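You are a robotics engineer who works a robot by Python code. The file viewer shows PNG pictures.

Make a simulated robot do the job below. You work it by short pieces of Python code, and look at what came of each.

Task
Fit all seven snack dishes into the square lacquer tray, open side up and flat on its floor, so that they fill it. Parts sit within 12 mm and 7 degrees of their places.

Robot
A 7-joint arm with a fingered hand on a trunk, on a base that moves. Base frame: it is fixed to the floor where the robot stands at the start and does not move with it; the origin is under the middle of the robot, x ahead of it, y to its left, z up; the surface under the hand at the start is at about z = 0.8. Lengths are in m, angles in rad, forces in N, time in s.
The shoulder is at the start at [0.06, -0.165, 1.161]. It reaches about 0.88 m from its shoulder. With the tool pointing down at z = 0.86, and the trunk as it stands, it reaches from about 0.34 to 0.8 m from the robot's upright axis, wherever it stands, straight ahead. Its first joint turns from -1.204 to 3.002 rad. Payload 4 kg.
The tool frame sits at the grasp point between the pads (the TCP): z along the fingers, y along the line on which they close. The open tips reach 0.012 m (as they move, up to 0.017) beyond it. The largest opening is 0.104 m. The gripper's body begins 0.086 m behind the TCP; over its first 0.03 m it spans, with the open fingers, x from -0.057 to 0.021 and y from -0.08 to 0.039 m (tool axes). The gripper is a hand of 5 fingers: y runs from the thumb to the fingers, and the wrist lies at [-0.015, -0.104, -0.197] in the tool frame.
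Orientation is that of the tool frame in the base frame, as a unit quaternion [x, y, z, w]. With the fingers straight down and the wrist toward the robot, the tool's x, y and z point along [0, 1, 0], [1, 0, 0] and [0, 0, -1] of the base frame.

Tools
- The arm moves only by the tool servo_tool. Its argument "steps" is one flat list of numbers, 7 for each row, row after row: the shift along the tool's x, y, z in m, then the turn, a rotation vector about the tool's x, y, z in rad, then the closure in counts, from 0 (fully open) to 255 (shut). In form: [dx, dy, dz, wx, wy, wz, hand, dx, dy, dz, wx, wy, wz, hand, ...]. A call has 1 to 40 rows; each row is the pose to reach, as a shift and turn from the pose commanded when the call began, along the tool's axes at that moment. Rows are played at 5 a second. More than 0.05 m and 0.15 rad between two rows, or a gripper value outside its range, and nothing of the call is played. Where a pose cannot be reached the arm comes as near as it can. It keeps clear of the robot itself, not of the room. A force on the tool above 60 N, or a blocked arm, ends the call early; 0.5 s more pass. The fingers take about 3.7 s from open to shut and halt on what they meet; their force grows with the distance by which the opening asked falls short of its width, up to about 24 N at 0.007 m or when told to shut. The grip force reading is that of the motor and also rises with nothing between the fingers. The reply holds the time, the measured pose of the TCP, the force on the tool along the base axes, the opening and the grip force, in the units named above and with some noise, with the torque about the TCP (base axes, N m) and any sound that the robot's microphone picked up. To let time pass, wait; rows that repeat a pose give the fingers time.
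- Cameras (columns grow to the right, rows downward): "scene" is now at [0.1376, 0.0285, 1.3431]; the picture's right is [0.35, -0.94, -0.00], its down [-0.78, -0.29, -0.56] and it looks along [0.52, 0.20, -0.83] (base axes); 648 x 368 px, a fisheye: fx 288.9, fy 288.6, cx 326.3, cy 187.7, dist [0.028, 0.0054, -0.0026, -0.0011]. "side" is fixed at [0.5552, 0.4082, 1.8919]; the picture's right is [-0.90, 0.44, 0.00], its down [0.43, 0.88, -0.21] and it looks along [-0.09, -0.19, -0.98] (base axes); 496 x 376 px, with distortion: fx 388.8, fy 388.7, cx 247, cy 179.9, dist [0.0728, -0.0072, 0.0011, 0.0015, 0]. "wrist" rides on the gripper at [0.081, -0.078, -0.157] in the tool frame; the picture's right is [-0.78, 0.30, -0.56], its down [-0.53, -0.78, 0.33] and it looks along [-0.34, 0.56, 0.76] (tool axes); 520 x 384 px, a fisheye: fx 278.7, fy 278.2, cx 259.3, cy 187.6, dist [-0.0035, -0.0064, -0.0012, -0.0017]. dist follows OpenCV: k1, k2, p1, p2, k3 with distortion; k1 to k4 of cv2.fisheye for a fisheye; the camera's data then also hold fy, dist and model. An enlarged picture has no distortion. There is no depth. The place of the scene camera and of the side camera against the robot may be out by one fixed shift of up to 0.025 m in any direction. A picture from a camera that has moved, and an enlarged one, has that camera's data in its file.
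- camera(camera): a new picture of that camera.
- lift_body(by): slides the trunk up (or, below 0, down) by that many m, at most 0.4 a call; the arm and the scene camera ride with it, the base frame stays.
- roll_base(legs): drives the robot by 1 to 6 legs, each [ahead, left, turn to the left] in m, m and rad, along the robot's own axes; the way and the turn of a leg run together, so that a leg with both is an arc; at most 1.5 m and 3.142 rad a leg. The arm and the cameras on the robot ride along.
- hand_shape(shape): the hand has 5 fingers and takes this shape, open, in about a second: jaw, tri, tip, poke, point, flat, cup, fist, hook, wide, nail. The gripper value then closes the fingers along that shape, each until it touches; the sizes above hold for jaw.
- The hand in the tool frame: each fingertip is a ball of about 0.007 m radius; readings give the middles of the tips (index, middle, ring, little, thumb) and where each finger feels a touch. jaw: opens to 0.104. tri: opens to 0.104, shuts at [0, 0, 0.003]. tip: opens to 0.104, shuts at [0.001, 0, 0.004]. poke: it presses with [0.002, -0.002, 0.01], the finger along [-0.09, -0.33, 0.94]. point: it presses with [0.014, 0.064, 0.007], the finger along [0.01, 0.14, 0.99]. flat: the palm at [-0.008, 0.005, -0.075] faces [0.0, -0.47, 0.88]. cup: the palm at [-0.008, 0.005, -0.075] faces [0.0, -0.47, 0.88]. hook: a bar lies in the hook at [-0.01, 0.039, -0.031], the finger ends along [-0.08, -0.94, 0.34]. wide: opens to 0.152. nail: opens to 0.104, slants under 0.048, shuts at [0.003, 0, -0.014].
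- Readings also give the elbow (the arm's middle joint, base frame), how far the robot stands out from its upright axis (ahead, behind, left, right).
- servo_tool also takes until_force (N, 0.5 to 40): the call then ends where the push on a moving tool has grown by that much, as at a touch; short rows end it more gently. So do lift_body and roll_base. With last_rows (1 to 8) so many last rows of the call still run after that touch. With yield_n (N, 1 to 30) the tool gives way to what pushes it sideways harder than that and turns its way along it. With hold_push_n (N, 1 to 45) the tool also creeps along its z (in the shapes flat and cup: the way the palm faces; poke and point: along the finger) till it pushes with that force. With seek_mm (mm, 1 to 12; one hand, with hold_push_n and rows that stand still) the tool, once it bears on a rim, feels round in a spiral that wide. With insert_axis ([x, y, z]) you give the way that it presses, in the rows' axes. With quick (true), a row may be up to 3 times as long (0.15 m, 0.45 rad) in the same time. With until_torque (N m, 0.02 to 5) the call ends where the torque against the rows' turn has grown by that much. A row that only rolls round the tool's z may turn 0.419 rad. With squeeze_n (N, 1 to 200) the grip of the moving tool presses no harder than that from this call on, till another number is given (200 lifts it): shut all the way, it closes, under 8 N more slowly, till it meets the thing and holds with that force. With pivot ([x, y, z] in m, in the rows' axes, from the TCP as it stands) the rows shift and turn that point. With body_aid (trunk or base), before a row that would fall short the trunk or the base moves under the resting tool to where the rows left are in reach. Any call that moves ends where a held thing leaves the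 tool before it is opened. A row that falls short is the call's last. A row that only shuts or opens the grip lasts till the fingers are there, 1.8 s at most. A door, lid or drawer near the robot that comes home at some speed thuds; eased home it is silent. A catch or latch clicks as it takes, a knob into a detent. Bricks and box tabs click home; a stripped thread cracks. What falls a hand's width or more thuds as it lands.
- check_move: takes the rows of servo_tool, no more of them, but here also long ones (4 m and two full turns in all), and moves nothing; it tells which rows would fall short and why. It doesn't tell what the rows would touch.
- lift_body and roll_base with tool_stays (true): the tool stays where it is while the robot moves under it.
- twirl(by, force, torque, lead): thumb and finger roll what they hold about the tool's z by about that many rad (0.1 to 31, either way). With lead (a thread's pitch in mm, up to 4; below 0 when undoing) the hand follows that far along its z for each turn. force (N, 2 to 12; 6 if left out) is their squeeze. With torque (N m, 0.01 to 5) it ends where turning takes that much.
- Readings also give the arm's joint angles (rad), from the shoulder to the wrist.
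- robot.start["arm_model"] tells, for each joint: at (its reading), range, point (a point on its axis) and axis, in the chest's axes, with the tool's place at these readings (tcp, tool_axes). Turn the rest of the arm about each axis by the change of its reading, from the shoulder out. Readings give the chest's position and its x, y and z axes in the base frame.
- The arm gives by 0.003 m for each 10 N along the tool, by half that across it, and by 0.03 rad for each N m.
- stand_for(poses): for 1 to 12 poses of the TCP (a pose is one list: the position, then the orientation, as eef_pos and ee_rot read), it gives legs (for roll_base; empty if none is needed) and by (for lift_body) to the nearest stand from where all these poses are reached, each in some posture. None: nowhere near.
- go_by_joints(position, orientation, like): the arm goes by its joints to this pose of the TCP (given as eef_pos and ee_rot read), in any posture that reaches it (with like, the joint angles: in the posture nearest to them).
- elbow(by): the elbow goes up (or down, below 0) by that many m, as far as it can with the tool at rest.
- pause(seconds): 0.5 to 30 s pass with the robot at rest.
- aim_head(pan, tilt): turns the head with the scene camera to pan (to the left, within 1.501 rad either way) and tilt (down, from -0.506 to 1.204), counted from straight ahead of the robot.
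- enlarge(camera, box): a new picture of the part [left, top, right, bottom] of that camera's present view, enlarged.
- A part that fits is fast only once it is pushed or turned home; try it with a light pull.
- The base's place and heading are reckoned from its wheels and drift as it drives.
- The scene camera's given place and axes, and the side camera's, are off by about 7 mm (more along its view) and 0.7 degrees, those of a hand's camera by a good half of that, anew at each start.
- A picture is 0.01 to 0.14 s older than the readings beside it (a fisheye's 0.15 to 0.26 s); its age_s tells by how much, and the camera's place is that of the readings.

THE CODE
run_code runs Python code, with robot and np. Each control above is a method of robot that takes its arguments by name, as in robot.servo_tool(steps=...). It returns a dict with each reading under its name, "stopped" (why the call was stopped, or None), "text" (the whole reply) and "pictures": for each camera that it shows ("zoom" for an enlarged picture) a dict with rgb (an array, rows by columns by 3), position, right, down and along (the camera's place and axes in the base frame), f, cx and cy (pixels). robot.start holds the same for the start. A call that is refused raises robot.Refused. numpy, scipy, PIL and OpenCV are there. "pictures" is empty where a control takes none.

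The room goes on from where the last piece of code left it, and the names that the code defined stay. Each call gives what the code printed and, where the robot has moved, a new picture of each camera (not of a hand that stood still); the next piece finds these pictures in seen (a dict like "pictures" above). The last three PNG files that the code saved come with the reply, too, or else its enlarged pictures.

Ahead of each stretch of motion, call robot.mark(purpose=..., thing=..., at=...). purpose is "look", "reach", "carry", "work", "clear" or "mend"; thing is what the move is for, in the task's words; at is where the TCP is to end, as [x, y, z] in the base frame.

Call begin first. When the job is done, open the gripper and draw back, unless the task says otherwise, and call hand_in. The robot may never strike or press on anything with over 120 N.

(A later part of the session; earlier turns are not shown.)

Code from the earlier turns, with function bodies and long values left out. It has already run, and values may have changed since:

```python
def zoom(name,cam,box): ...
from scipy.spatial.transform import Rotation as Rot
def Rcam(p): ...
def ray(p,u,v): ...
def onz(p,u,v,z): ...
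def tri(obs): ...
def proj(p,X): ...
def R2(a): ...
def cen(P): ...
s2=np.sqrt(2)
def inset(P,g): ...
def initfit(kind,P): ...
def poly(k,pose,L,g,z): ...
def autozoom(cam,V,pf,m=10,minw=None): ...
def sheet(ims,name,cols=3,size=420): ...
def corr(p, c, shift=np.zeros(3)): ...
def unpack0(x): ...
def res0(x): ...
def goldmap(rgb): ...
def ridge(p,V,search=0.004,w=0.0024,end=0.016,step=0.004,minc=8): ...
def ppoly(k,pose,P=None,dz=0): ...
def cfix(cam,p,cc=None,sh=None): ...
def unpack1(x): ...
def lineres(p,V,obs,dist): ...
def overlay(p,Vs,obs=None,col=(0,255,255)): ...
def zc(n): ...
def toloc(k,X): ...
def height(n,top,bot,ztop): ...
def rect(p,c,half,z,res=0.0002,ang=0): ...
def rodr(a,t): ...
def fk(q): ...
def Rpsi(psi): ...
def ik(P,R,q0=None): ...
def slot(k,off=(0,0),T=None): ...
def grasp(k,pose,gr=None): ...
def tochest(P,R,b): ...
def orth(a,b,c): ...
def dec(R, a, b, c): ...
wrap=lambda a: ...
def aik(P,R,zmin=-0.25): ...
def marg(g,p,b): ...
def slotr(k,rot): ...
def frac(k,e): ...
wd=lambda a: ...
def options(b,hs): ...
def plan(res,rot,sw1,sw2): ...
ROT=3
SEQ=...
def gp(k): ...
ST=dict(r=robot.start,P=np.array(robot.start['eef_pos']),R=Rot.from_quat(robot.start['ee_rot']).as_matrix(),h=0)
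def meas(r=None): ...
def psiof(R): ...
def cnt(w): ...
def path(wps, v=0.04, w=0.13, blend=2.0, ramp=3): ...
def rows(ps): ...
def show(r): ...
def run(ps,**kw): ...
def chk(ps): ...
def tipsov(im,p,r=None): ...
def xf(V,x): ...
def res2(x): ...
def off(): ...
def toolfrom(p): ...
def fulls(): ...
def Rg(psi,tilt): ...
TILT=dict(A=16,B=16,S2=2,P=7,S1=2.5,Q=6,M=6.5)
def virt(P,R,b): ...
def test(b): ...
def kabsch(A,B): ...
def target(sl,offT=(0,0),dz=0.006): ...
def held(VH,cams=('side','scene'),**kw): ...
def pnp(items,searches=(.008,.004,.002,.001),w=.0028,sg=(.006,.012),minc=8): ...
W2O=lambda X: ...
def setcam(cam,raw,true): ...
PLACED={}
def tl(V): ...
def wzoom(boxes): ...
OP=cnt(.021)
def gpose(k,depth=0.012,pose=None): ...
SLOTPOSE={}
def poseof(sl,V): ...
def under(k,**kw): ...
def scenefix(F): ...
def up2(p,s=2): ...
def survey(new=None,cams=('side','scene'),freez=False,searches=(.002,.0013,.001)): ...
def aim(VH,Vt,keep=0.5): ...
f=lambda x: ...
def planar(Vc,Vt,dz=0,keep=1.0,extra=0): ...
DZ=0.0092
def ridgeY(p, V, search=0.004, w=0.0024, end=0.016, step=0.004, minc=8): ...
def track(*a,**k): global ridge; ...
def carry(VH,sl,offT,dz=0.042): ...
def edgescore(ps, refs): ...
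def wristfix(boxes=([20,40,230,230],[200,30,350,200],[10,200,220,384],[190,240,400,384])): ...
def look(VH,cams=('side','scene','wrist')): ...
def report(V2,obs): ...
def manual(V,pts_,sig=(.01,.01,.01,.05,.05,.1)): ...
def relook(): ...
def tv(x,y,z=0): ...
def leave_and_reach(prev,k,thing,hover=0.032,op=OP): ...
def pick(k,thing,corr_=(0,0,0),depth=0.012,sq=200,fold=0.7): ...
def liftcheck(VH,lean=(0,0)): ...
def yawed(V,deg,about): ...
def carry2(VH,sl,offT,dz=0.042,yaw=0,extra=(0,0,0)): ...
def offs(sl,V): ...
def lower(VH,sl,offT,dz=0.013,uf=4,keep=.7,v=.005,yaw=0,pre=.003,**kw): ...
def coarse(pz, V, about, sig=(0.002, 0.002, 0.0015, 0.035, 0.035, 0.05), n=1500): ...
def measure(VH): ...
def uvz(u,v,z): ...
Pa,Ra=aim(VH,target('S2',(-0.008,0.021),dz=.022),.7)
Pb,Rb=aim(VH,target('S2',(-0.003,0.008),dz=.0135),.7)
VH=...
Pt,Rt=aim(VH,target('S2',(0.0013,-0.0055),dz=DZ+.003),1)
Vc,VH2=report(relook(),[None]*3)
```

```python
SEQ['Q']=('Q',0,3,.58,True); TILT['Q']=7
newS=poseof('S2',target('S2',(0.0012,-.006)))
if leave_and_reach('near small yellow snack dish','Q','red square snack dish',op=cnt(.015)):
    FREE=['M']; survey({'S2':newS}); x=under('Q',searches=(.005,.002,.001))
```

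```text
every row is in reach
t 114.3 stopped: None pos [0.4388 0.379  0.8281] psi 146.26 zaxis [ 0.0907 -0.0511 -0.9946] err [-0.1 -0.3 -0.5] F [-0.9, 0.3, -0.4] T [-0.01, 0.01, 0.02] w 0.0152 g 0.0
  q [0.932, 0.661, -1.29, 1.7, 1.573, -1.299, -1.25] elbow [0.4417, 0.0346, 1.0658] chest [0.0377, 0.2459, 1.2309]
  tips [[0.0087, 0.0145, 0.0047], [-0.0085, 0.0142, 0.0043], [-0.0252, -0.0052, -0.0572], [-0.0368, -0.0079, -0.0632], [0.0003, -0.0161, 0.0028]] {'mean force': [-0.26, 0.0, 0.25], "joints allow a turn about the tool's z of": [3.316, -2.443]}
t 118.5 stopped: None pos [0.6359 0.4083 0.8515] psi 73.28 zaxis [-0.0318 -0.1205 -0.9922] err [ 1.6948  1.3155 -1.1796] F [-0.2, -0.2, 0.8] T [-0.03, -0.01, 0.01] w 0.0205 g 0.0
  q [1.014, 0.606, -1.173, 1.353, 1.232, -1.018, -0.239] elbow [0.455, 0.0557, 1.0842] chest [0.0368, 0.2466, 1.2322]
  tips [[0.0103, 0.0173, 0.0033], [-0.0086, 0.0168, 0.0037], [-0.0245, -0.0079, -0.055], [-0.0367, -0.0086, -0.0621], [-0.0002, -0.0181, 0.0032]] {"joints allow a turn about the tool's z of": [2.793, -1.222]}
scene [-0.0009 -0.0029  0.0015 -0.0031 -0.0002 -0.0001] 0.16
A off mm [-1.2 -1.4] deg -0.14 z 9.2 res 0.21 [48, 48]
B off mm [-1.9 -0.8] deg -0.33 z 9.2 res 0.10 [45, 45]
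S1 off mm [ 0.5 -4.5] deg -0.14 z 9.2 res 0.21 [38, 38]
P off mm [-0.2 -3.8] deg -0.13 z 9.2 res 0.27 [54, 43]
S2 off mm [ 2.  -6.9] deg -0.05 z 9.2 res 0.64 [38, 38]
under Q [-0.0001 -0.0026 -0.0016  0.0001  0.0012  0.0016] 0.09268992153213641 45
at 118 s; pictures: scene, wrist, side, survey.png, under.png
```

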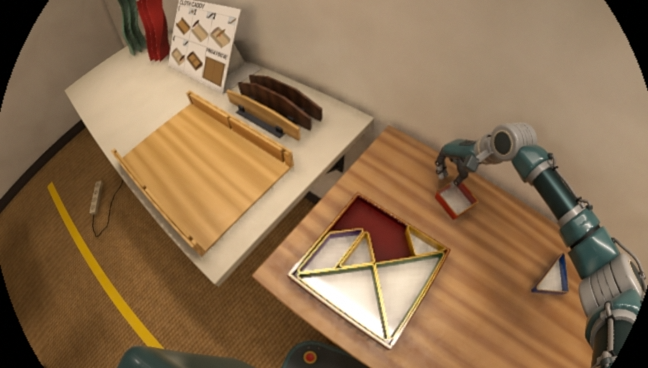

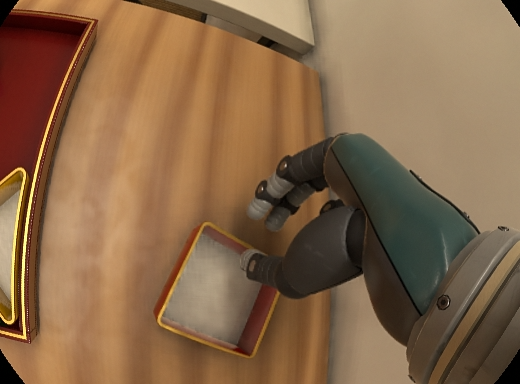

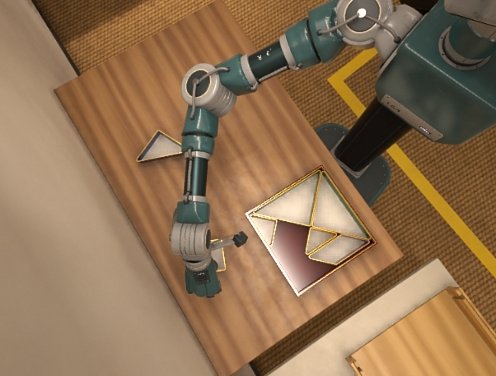

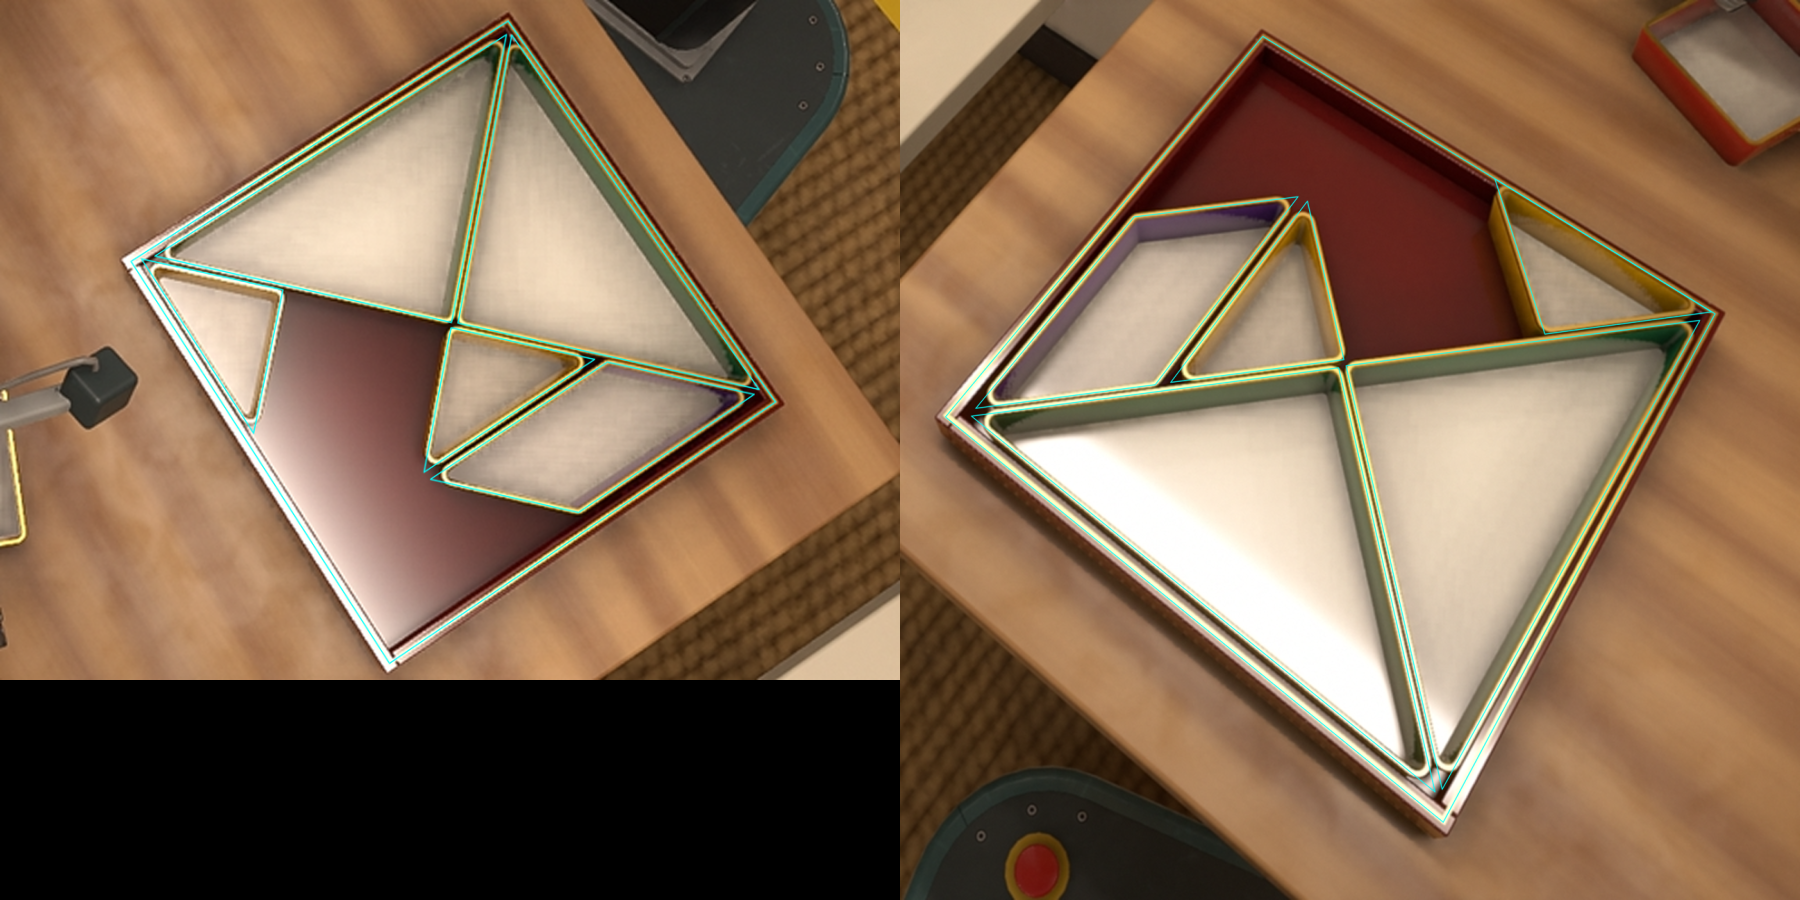

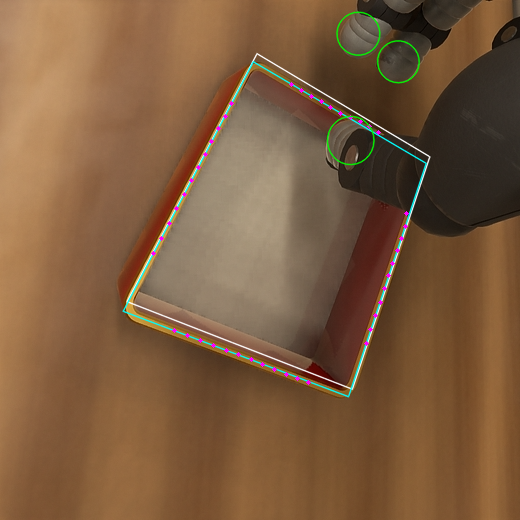

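```python
SLOTPOSE['S2']=poseof('S2',target('S2',(0.0016,-.0067))); PLACED['S2']=ppoly('S2',SLOTPOSE['S2'],dz=DZ)
uv2=lambda u,v:(0.001*(u-v)/s2,0.001*(u+v)/s2)
VH=pick('Q','red square snack dish',np.array([0,-.001,0.]))
if VH is not None:
    VH=liftcheck(VH,(-.006,.002))
    if carry2(VH,'Q',uv2(2,-4.7),dz=.044):
        Vc,VH=measure(VH); offs('Q',Vc)
```

```text
t 120.3 stopped: None pos [0.6341 0.4063 0.8209] psi 73.28 zaxis [-0.0434 -0.1168 -0.9922] err [-0.1052  0.3155  0.2204] F [0.2, 0.1, -0.5] T [-0.02, -0.04, -0.02] w 0.0205 g 0.1
  q [0.969, 0.588, -1.175, 1.299, 1.232, -0.965, -0.284] elbow [0.4516, 0.0615, 1.0721] chest [0.0368, 0.2464, 1.2322]
  tips [[0.0103, 0.0173, 0.0033], [-0.0086, 0.0168, 0.0037], [-0.0245, -0.0079, -0.055], [-0.0367, -0.0086, -0.0621], [-0.0002, -0.0181, 0.0032]] {"joints allow a turn about the tool's z of": [2.793, -1.047]}
t 121.6 stopped: None pos [0.6342 0.4064 0.821 ] psi 73.28 zaxis [-0.0434 -0.1168 -0.9922] err [-0.0052  0.4155  0.3204] F [0.1, -0.6, -0.6] T [0.04, -0.01, -0.03] w 0.0018 g 24.3
  q [0.969, 0.588, -1.175, 1.3, 1.232, -0.965, -0.284] elbow [0.4516, 0.0615, 1.0721] chest [0.0369, 0.2465, 1.2321]
  tips [[0.0079, 0.005, 0.0036], [-0.0087, 0.004, 0.0026], [-0.0249, -0.0067, -0.0574], [-0.0366, -0.008, -0.0645], [0.0003, -0.007, 0.0023]] {'mean force': [0.15, 0.16, 0.25], 'touch': [[0.0082, 0.0005, 0.0029], [-0.0087, -0.0006, 0.0036], None, None, [-0.0003, -0.0024, 0.0017]], "joints allow a turn about the tool's z of": [2.793, -1.047]}
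t 123.3 stopped: None pos [0.6289 0.4065 0.8722] psi 73.42 zaxis [-0.0404 -0.1111 -0.993 ] err [ 0.6948 -1.4845  1.5204] F [-0.3, -0.5, -0.6] T [0.02, -0.02, -0.01] w 0.0003 g 24.2
  q [1.037, 0.639, -1.173, 1.415, 1.25, -1.044, -0.204] elbow [0.4583, 0.0494, 1.094] chest [0.0393, 0.247, 1.2311]
  tips [[0.0057, 0.0057, 0.0033], [-0.0071, 0.0034, 0.0027], [-0.0251, -0.0037, -0.0659], [-0.0373, -0.0047, -0.0713], [0.0003, -0.007, 0.0023]] {'touch': [[0.0072, 0.0015, 0.0032], [-0.0063, -0.0006, 0.0046], None, None, [0.0005, -0.0032, 0.0022]], "joints allow a turn about the tool's z of": [2.967, -1.396]}
0.08186758705387741 [[0.6712 0.3825 0.8799]
 [0.5988 0.4173 0.8802]
 [0.5639 0.3449 0.8766]
 [0.6364 0.3101 0.8763]] 
 [[-0.0467 -0.0026 -0.0089]
 [ 0.0337 -0.0023 -0.0083]
 [ 0.0339 -0.0821  0.0017]
 [-0.0465 -0.0824  0.0011]] 
 [[-0.0474 -0.0118 -0.0067]
 [ 0.032   0.0008 -0.0079]
 [ 0.0447 -0.0775  0.0051]
 [-0.0347 -0.0902  0.0063]]
13 every row is in reach
t 126.1 stopped: None pos [0.4323 0.4595 0.8669] psi 61.17 zaxis [-0.0884 -0.1358 -0.9868] err [-0.9865 -0.6021  1.0929] F [-0.3, -0.8, -1.1] T [0.03, -0.05, 0.01] w 0.0001 g 24.5
  q [0.915, 0.545, -1.293, 1.963, 0.738, -1.3, 0.674] elbow [0.4396, 0.0712, 1.052] chest [0.0374, 0.2461, 1.2303]
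  tips [[0.0077, 0.0047, 0.0025], [-0.0097, 0.0041, 0.0031], [-0.0251, -0.0037, -0.0659], [-0.0373, -0.0047, -0.0713], [0.0003, -0.007, 0.0023]] {'touch': [[0.0093, 0.0008, 0.0034], [-0.0086, -0.0006, 0.0035], None, None, [-0.0011, -0.003, 0.0016]], "joints allow a turn about the tool's z of": [1.047, -3.491]}
pnp [ 0.0023 -0.0046 -0.0013  0.0008 -0.0062  0.0065] 0.27 [-0.0005 -0.0018  0.0012 -0.0011 -0.0006 -0.0002] 0.11
fit [-0.0003 -0.      0.0005  0.0107  0.011  -0.0003] 0.15 [19, 39, 39]
in tray [[122.5, 2.8, 49.2], [62.4, 56.2, 51.2], [9.0, -4.0, 51.6], [69.1, -57.3, 49.6]]
in hand [[-46.0, -7.1, -11.7], [34.0, 0.6, -14.0], [42.0, -78.4, -1.4], [-38.0, -86.1, 1.0]]
offsets [[5.8, 2.8, 40.0], [2.6, -0.7, 42.0], [6.0, -4.0, 42.4], [9.3, -0.5, 40.4]] yaw 3.41
at 126 s; pictures: scene, wrist, side, sheet.png
```

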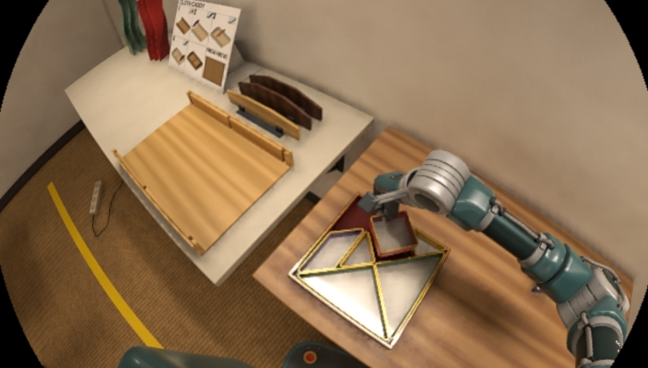

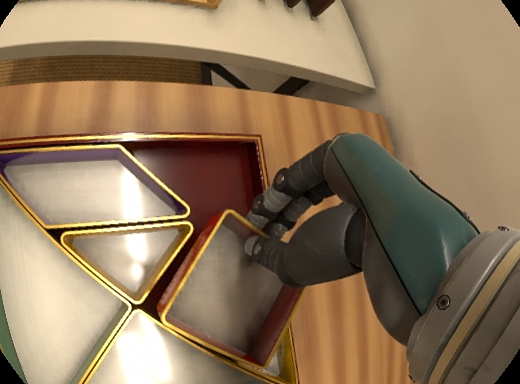

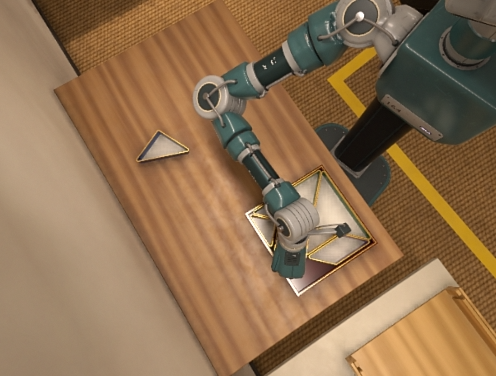

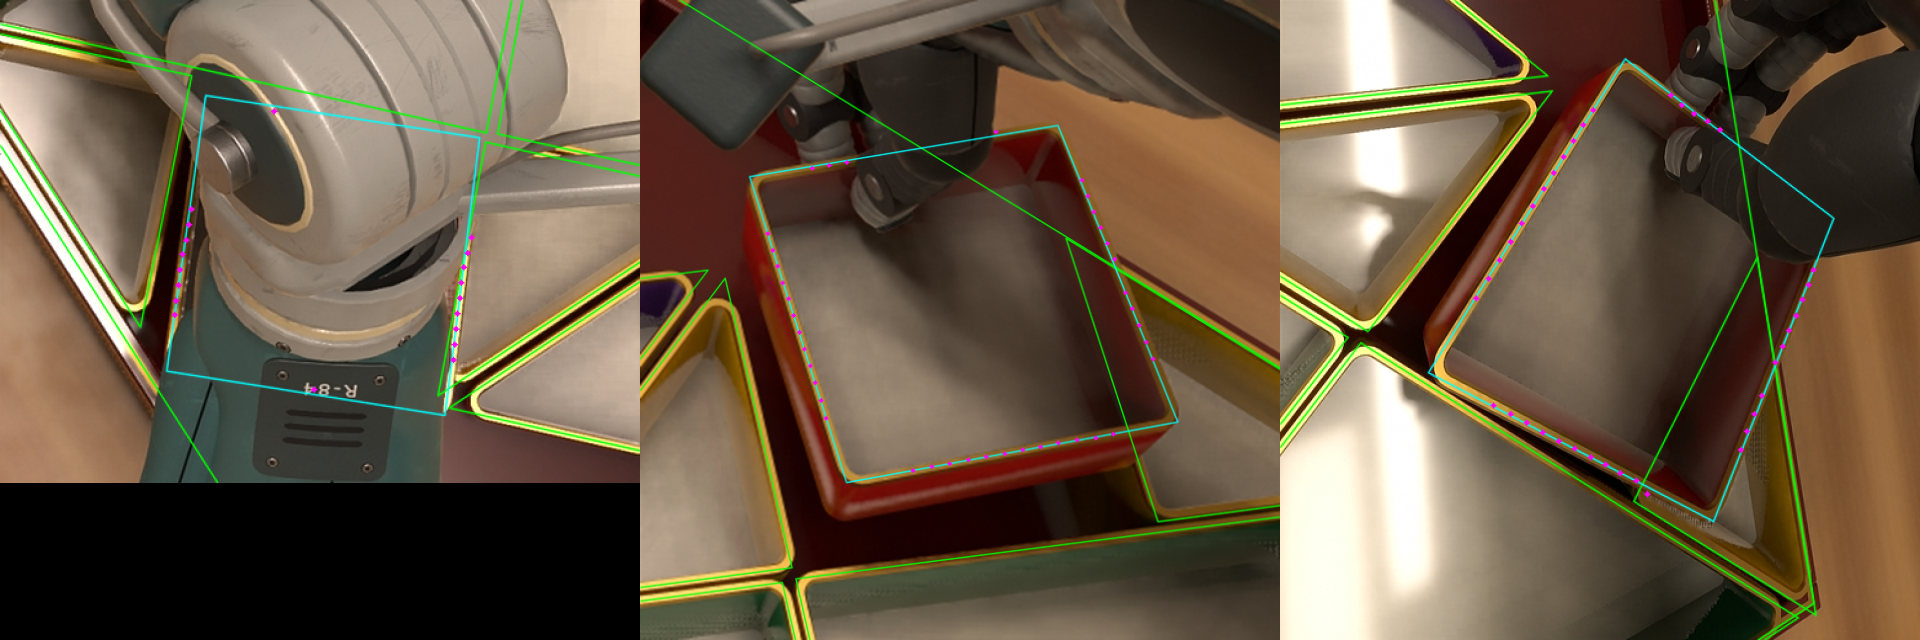

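```python
def offs(sl,V):
    d=poseof(sl,V)-slotr(sl,ROT); D=tl(V)-tl(target(sl,dz=DZ)); print('offsets',D.round(1).tolist(),'yaw %.2f'%np.degrees(wrap(d[2])))
    print('  u',((D[:,0]+D[:,1])/s2).round(1),'v',((D[:,1]-D[:,0])/s2).round(1))
r=lower(VH,'Q',uv2(2,-4.7),dz=.0385,yaw=-.3,pre=.006,v=.003,keep=.8)
Vc,VH=measure(VH); offs('Q',Vc)
```

```text
t 127.7 stopped: None pos [0.4342 0.4572 0.8551] psi 57.49 zaxis [-0.0747 -0.1423 -0.987 ] err [-0.3505 -0.0202  0.9306] F [-1.1, -0.4, -0.7] T [0.08, -0.02, 0.04] w 0.0001 g 23.9
  q [0.888, 0.536, -1.307, 1.958, 0.661, -1.319, 0.74] elbow [0.4363, 0.0695, 1.0445] chest [0.0374, 0.2461, 1.2303]
  tips [[0.0077, 0.0047, 0.0025], [-0.0097, 0.0041, 0.0031], [-0.0251, -0.0037, -0.0659], [-0.0373, -0.0047, -0.0713], [0.0003, -0.007, 0.0023]] {'touch': [[0.0078, 0.001, 0.0031], [-0.0089, -0.0017, 0.0049], None, None, [-0.0014, -0.0032, 0.0021]], "joints allow a turn about the tool's z of": [2.269, -3.491]}
pnp [ 0.0021 -0.003  -0.002   0.0007 -0.0096  0.0039] 0.23 [ 0.0006 -0.0012  0.0011 -0.0002 -0.0024  0.0007] 0.13
fit [-0.0001 -0.0001 -0.0001 -0.01    0.0167 -0.004 ] 0.16 [18, 40, 41]
in tray [[121.7, -1.8, 37.7], [64.3, 54.5, 37.1], [8.0, -2.9, 37.4], [65.4, -59.2, 38.0]]
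in hand [[-46.0, -7.2, -10.8], [34.1, -0.4, -12.4], [41.1, -79.6, 0.0], [-39.0, -86.4, 1.6]]
offsets [[5.0, -1.8, 28.5], [4.5, -2.3, 27.9], [5.0, -2.9, 28.2], [5.6, -2.3, 28.8]] yaw 0.58
  u [2.3 1.5 1.5 2.3] v [-4.8 -4.8 -5.6 -5.6]
at 128 s; pictures: scene, wrist, side, sheet.png
```

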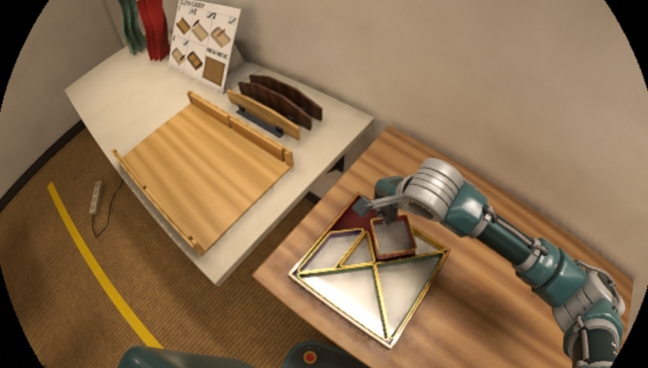

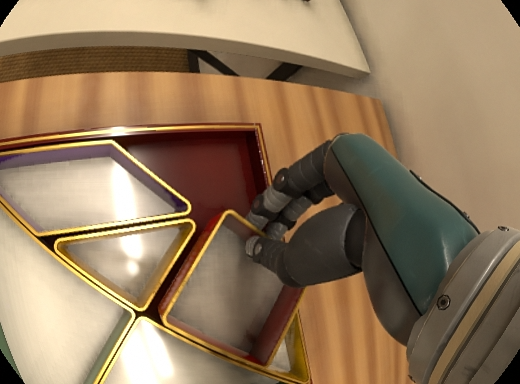

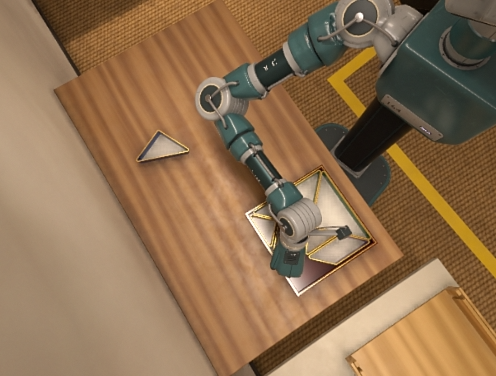

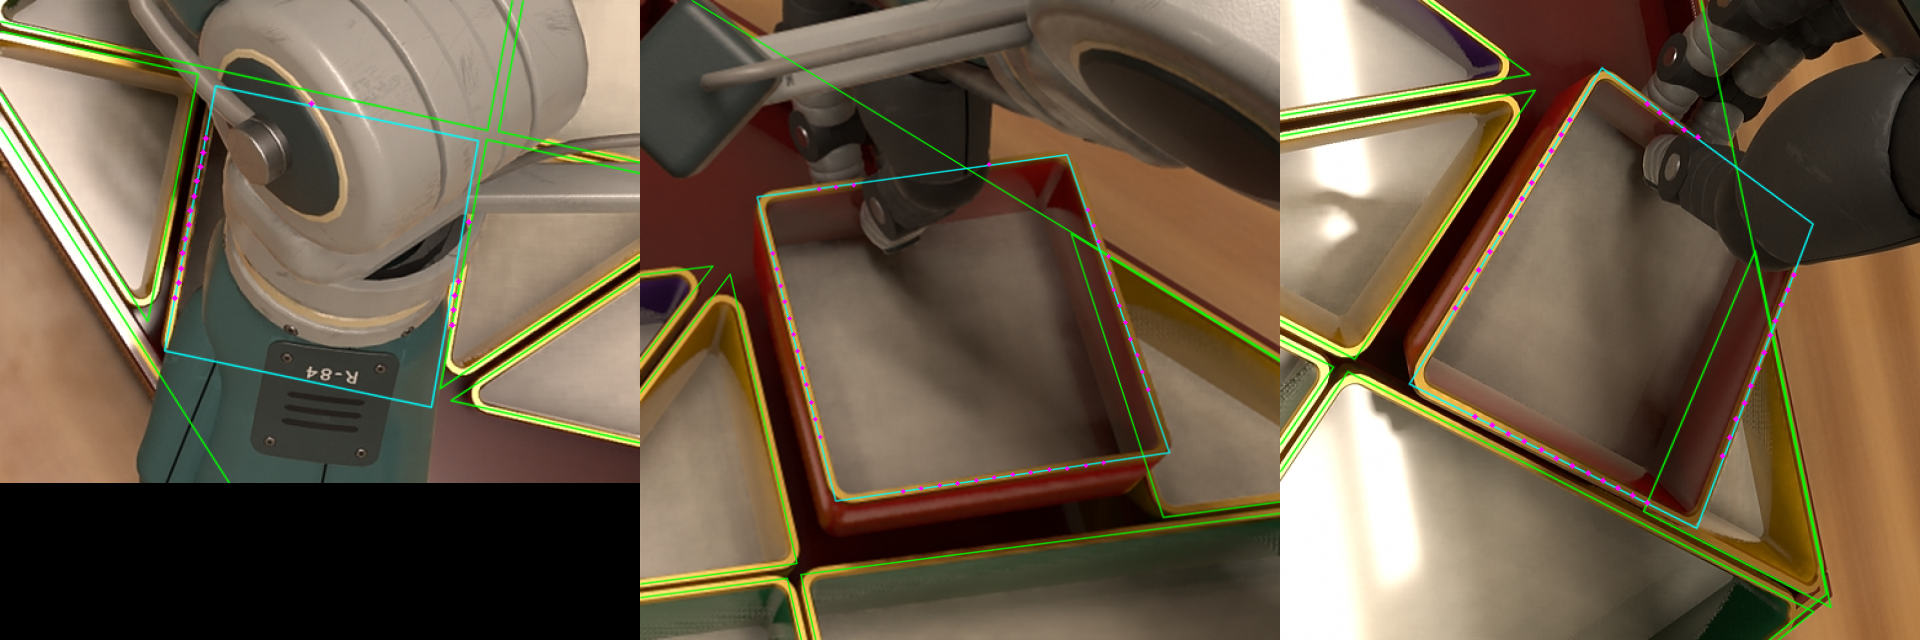

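```python
P0_,R0_=ST['P'].copy(),Rot.from_euler('z',-.6,degrees=True).as_matrix()@ST['R']
r=run(path([(P0_+uvz(-1.5,.3,-4),R0_,255,.003),(P0_+uvz(-3.8,.6,-8),R0_,255,.003),(P0_+uvz(-4,.6,-20),R0_,255,.004)],blend=1),until_force=3.5)
Vc,VH=measure(VH); offs('Q',Vc)
```

```text
t 129.4 stopped: None pos [0.4313 0.4543 0.836 ] psi 56.55 zaxis [-0.081  -0.138  -0.9871] err [-0.3157 -0.1368  1.8306] F [0.0, 0.3, -1.3] T [0.05, 0.0, -0.01] w 0.0001 g 23.6
  q [0.852, 0.538, -1.319, 1.944, 0.616, -1.293, 0.757] elbow [0.4275, 0.0664, 1.0369] chest [0.0374, 0.246, 1.2303]
  tips [[0.0077, 0.0047, 0.0025], [-0.0097, 0.0041, 0.0031], [-0.0251, -0.0037, -0.0659], [-0.0373, -0.0047, -0.0713], [0.0003, -0.007, 0.0023]] {'touch': [[0.0083, 0.001, 0.0026], [-0.0086, -0.001, 0.0036], None, None, [-0.0015, -0.0027, 0.0024]], "joints allow a turn about the tool's z of": [1.047, -3.491]}
pnp [ 0.0013 -0.003  -0.0036  0.0039 -0.005  -0.004 ] 0.21 [-0.0011 -0.0021  0.0015 -0.0019  0.0001 -0.0002] 0.14
fit [-0.0005 -0.0005  0.0008 -0.0102  0.0261 -0.0054] 0.17 [18, 40, 41]
in tray [[117.3, -5.1, 20.5], [60.6, 52.0, 19.9], [3.5, -4.7, 21.0], [60.2, -61.7, 21.7]]
in hand [[-45.6, -8.1, -12.8], [34.5, -1.5, -14.0], [41.2, -80.8, -2.3], [-39.0, -87.4, -1.2]]
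offsets [[0.6, -5.1, 11.3], [0.8, -4.9, 10.7], [0.6, -4.7, 11.8], [0.4, -4.9, 12.5]] yaw -0.18
  u [-3.2 -2.9 -2.9 -3.1] v [-4.  -4.  -3.7 -3.7]
at 129 s; pictures: scene, wrist, side, sheet.png
```

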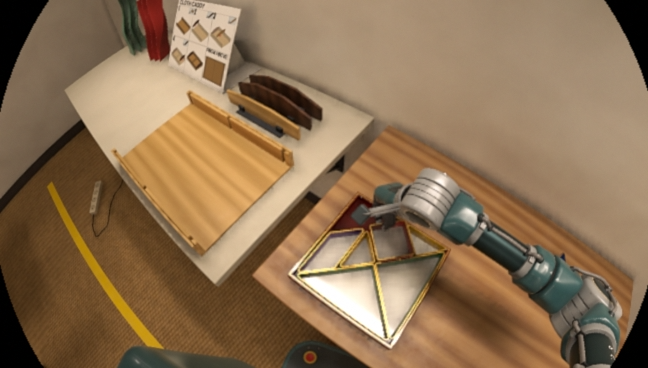

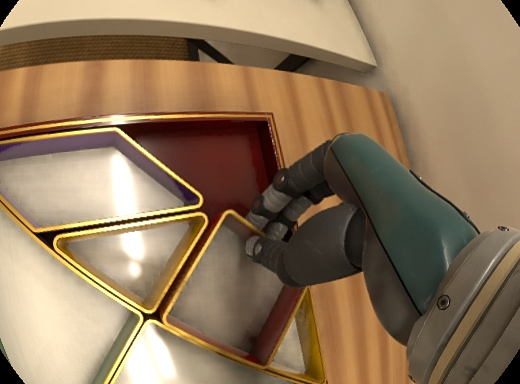

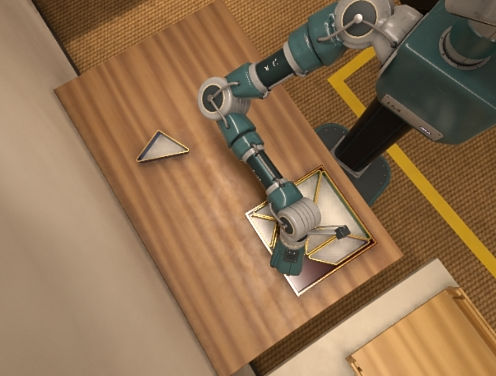

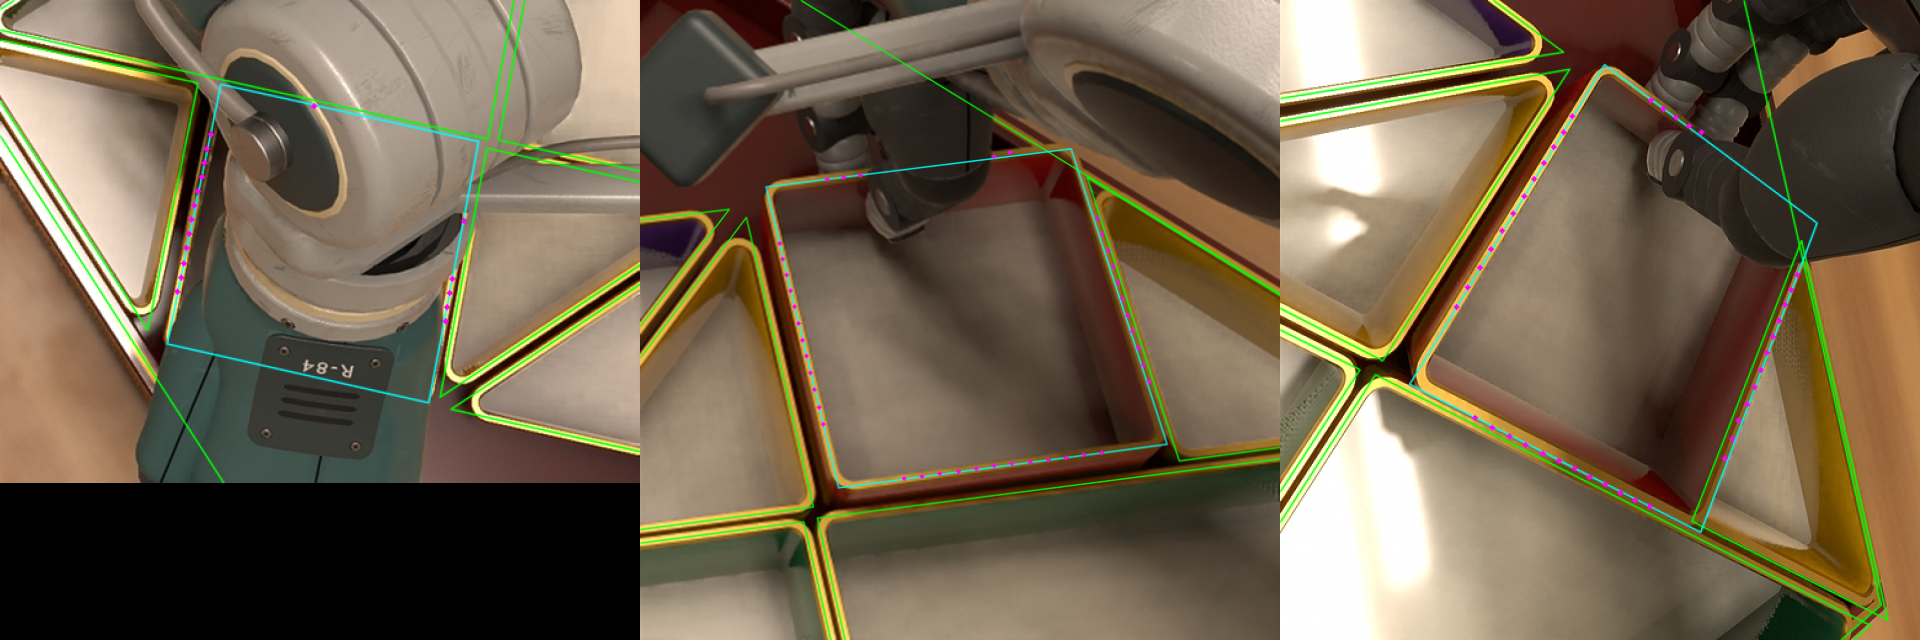

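```python
P0_,R0_=ST['P'].copy(),ST['R'].copy()
r=run(path([(P0_+uvz(.3,.7,-8),R0_,255,.004),(P0_+uvz(.3,.7,-11.3),R0_,255,.0015)],blend=1),until_force=4)
Vc,VH=measure(VH); offs('Q',Vc)
```

```text
t 131.1 stopped: stopped in row 6: the force on the tool changed by as much as was asked; the commanded pose now lies on the row's line, as far along as the tool got pos [0.4317 0.4551 0.8282] psi 56.55 zaxis [-0.081  -0.138  -0.9871] err [0. 0. 0.] F [-0.5, 0.1, -0.9] T [0.07, -0.01, 0.0] w 0.0001 g 23.7
  q [0.84, 0.536, -1.323, 1.929, 0.604, -1.276, 0.752] elbow [0.4258, 0.0704, 1.0329] chest [0.0373, 0.246, 1.2303]
  tips [[0.0077, 0.0047, 0.0025], [-0.0086, 0.004, 0.0034], [-0.0251, -0.0037, -0.0659], [-0.0373, -0.0047, -0.0713], [-0.0006, -0.0081, 0.0023]] {'touch': [[0.0089, 0.001, 0.0026], [-0.0094, -0.0002, 0.0036], None, None, [-0.0008, -0.003, 0.0026]], "joints allow a turn about the tool's z of": [1.047, -3.491], 'stopped in row 6': "the force on the tool changed by as much as was asked; the commanded pose now lies on the row's line, as far along as the tool got"}
pnp [-0.0008 -0.0035 -0.0009 -0.0008 -0.0006 -0.001 ] 0.17 [-0.001  -0.0018  0.0014 -0.0011  0.0002  0.0001] 0.11
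fit [ 0.     -0.0001 -0.0002 -0.0084 -0.0088 -0.0033] 0.21 [21, 41, 41]
in tray [[118.4, -4.4, 10.0], [61.7, 52.7, 10.0], [4.6, -4.0, 9.7], [61.3, -61.1, 9.7]]
in hand [[-46.1, -7.3, -10.2], [34.0, -0.8, -12.0], [40.7, -79.9, 1.1], [-39.4, -86.4, 2.9]]
offsets [[1.7, -4.4, 0.8], [1.9, -4.2, 0.8], [1.7, -4.0, 0.5], [1.5, -4.2, 0.5]] yaw -0.22
  u [-1.9 -1.6 -1.6 -1.9] v [-4.3 -4.3 -4.  -4. ]
at 131 s; pictures: scene, wrist, side, sheet.png
```

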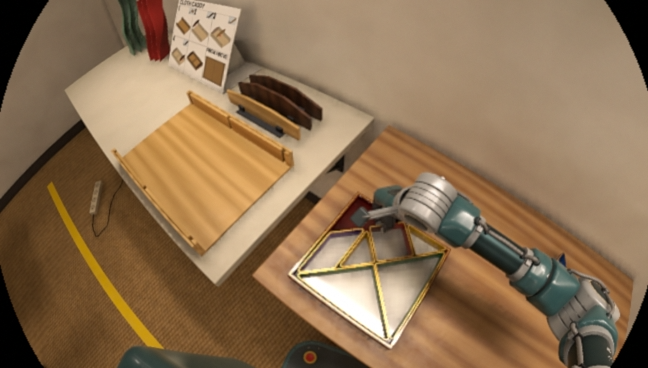

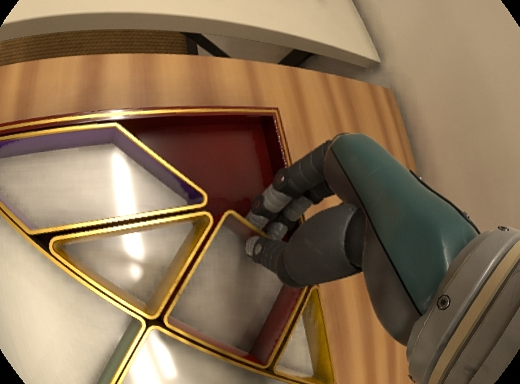

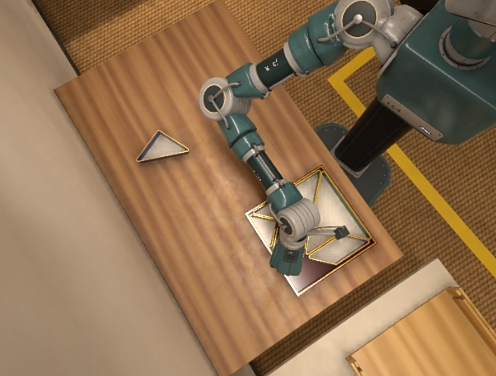

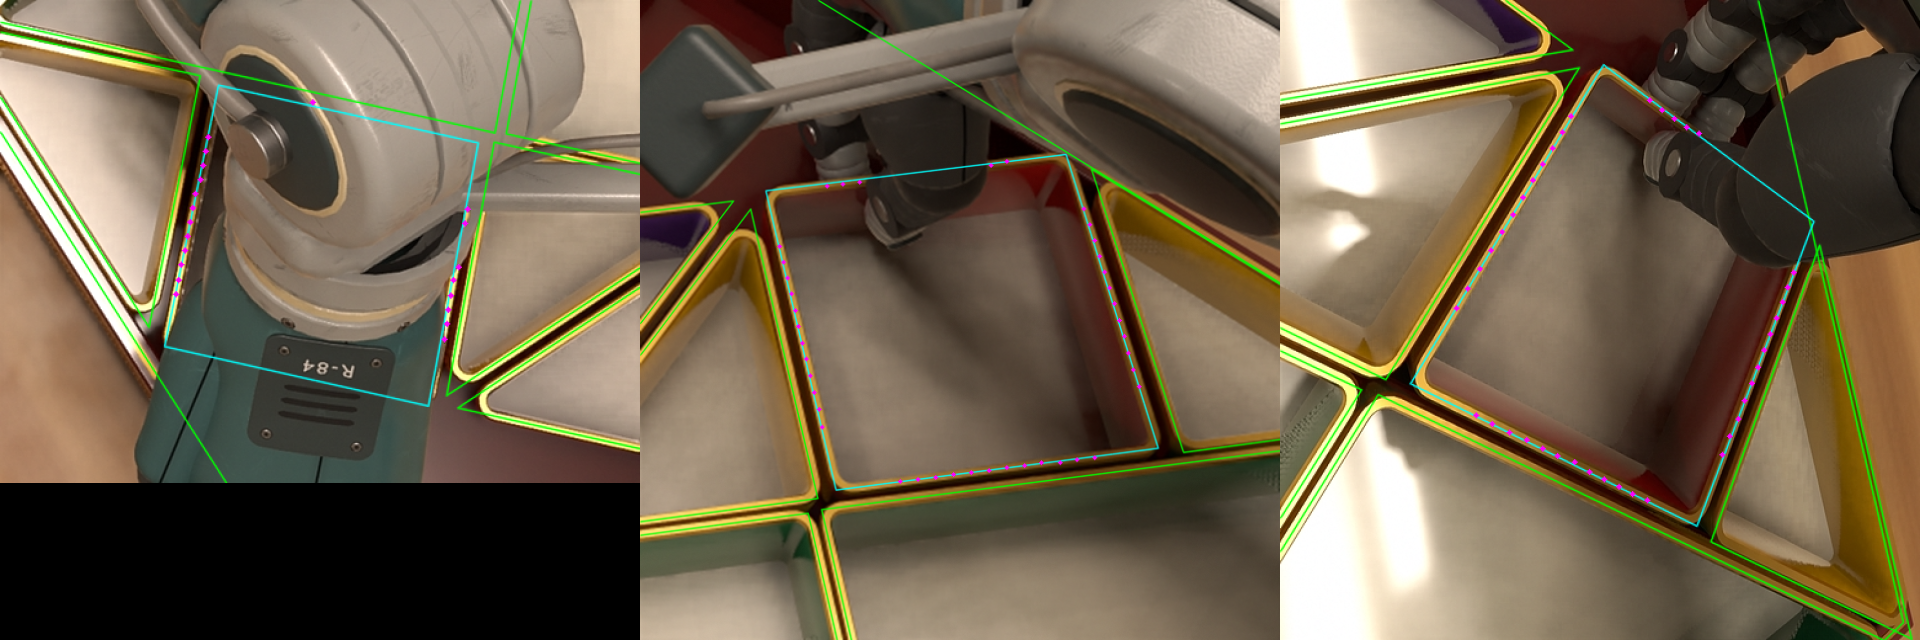

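```python
SEQ['M']=('M',2,2,.35,True); TILT['M']=7
newQ=poseof('Q',target('Q',uv2(-2.6,-4.1))); op=cnt(.014); P0_,R0_=ST['P'].copy(),ST['R'].copy()
Pg,Rq=gpose('M',.008)
robot.mark(purpose='clear',thing='red square snack dish',at=list(P0_+[0,0,.035]))
r=run([(P0_+uvz(*a),R0_,op) for a in [(-.8,0,0),(-1.3,0,0),(-1.6,0,.3),(-2,.5,2),(-2,1,9),(-2,1,21),(-2,0,35)]])
ST['P']=ST['P']+0.7*(meas()[0]-ST['P'])
ps_=path([(ST['P']+tv(8,-15,7),ST['R'],OP),(Pg+[0,0,.05],Rq,OP),(Pg+[0,0,.028],Rq,OP,.010)])
t=robot.check_move(steps=rows(ps_+[(Pg,Rq,OP)]))['text'].split('\n')[0]; print(t)
if r['stopped'] is None and t.startswith('every'):
    robot.mark(purpose='reach',thing='blue snack dish',at=list(Pg)); run(ps_)
    FREE=[]; survey({'Q':newQ}); x=under('M',searches=(.005,.002,.001))
```

```text
t 133.7 stopped: None pos [0.4272 0.4536 0.8642] psi 56.66 zaxis [-0.079  -0.1387 -0.9872] err [-3.2691  0.0763  1.    ] F [0.7, -0.4, 0.4] T [0.0, -0.01, 0.02] w 0.0149 g 0.1
  q [0.88, 0.541, -1.288, 2.0, 0.654, -1.36, 0.766] elbow [0.4358, 0.0681, 1.0427] chest [0.0371, 0.246, 1.2303]
  tips [[0.0089, 0.013, 0.0031], [-0.0087, 0.014, 0.0039], [-0.0251, -0.0075, -0.0558], [-0.0357, -0.0078, -0.0626], [0.0, -0.0143, 0.0029]] {"joints allow a turn about the tool's z of": [2.094, -3.665]}
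every row is in reach
t 138.2 stopped: None pos [ 0.6485 -0.0007  0.8509] psi -58.25 zaxis [-0.0659  0.1078 -0.992 ] err [ 3.5792 -1.1408 -1.7796] F [-0.4, 0.3, -0.2] T [0.0, 0.02, 0.01] w 0.0217 g 0.0
  q [0.602, 1.253, -0.888, 1.674, 0.763, -1.478, 1.864] elbow [0.3521, -0.1381, 1.1355] chest [0.0371, 0.2439, 1.2315]
  tips [[0.0098, 0.0169, 0.0028], [-0.0086, 0.0171, 0.0051], [-0.0251, -0.0075, -0.0558], [-0.0357, -0.0078, -0.0626], [-0.0003, -0.0181, 0.0027]] {"joints allow a turn about the tool's z of": [1.745, -1.222]}
scene [ 0.0007 -0.0016  0.0011 -0.001  -0.0027  0.0005] 0.15
A off mm [-1.3 -1.5] deg -0.14 z 9.2 res 0.15 [48, 48]
B off mm [-1.9 -0.9] deg -0.34 z 9.2 res 0.11 [45, 42]
S1 off mm [ 0.4 -4.5] deg -0.15 z 9.2 res 0.29 [38, 38]
P off mm [-0.2 -3.8] deg -0.11 z 9.2 res 0.32 [54, 44]
S2 off mm [ 1.8 -7. ] deg -0.08 z 9.2 res 0.68 [38, 38]
Q off mm [ 0.5 -4.2] deg 0.43 z 9.2 res 0.40 [48, 48]
under M [-0.0004  0.0005 -0.0033  0.0069  0.0002  0.001 ] 0.18178448768733987 43
at 138 s; pictures: scene, wrist, side, survey.png, under.png
```

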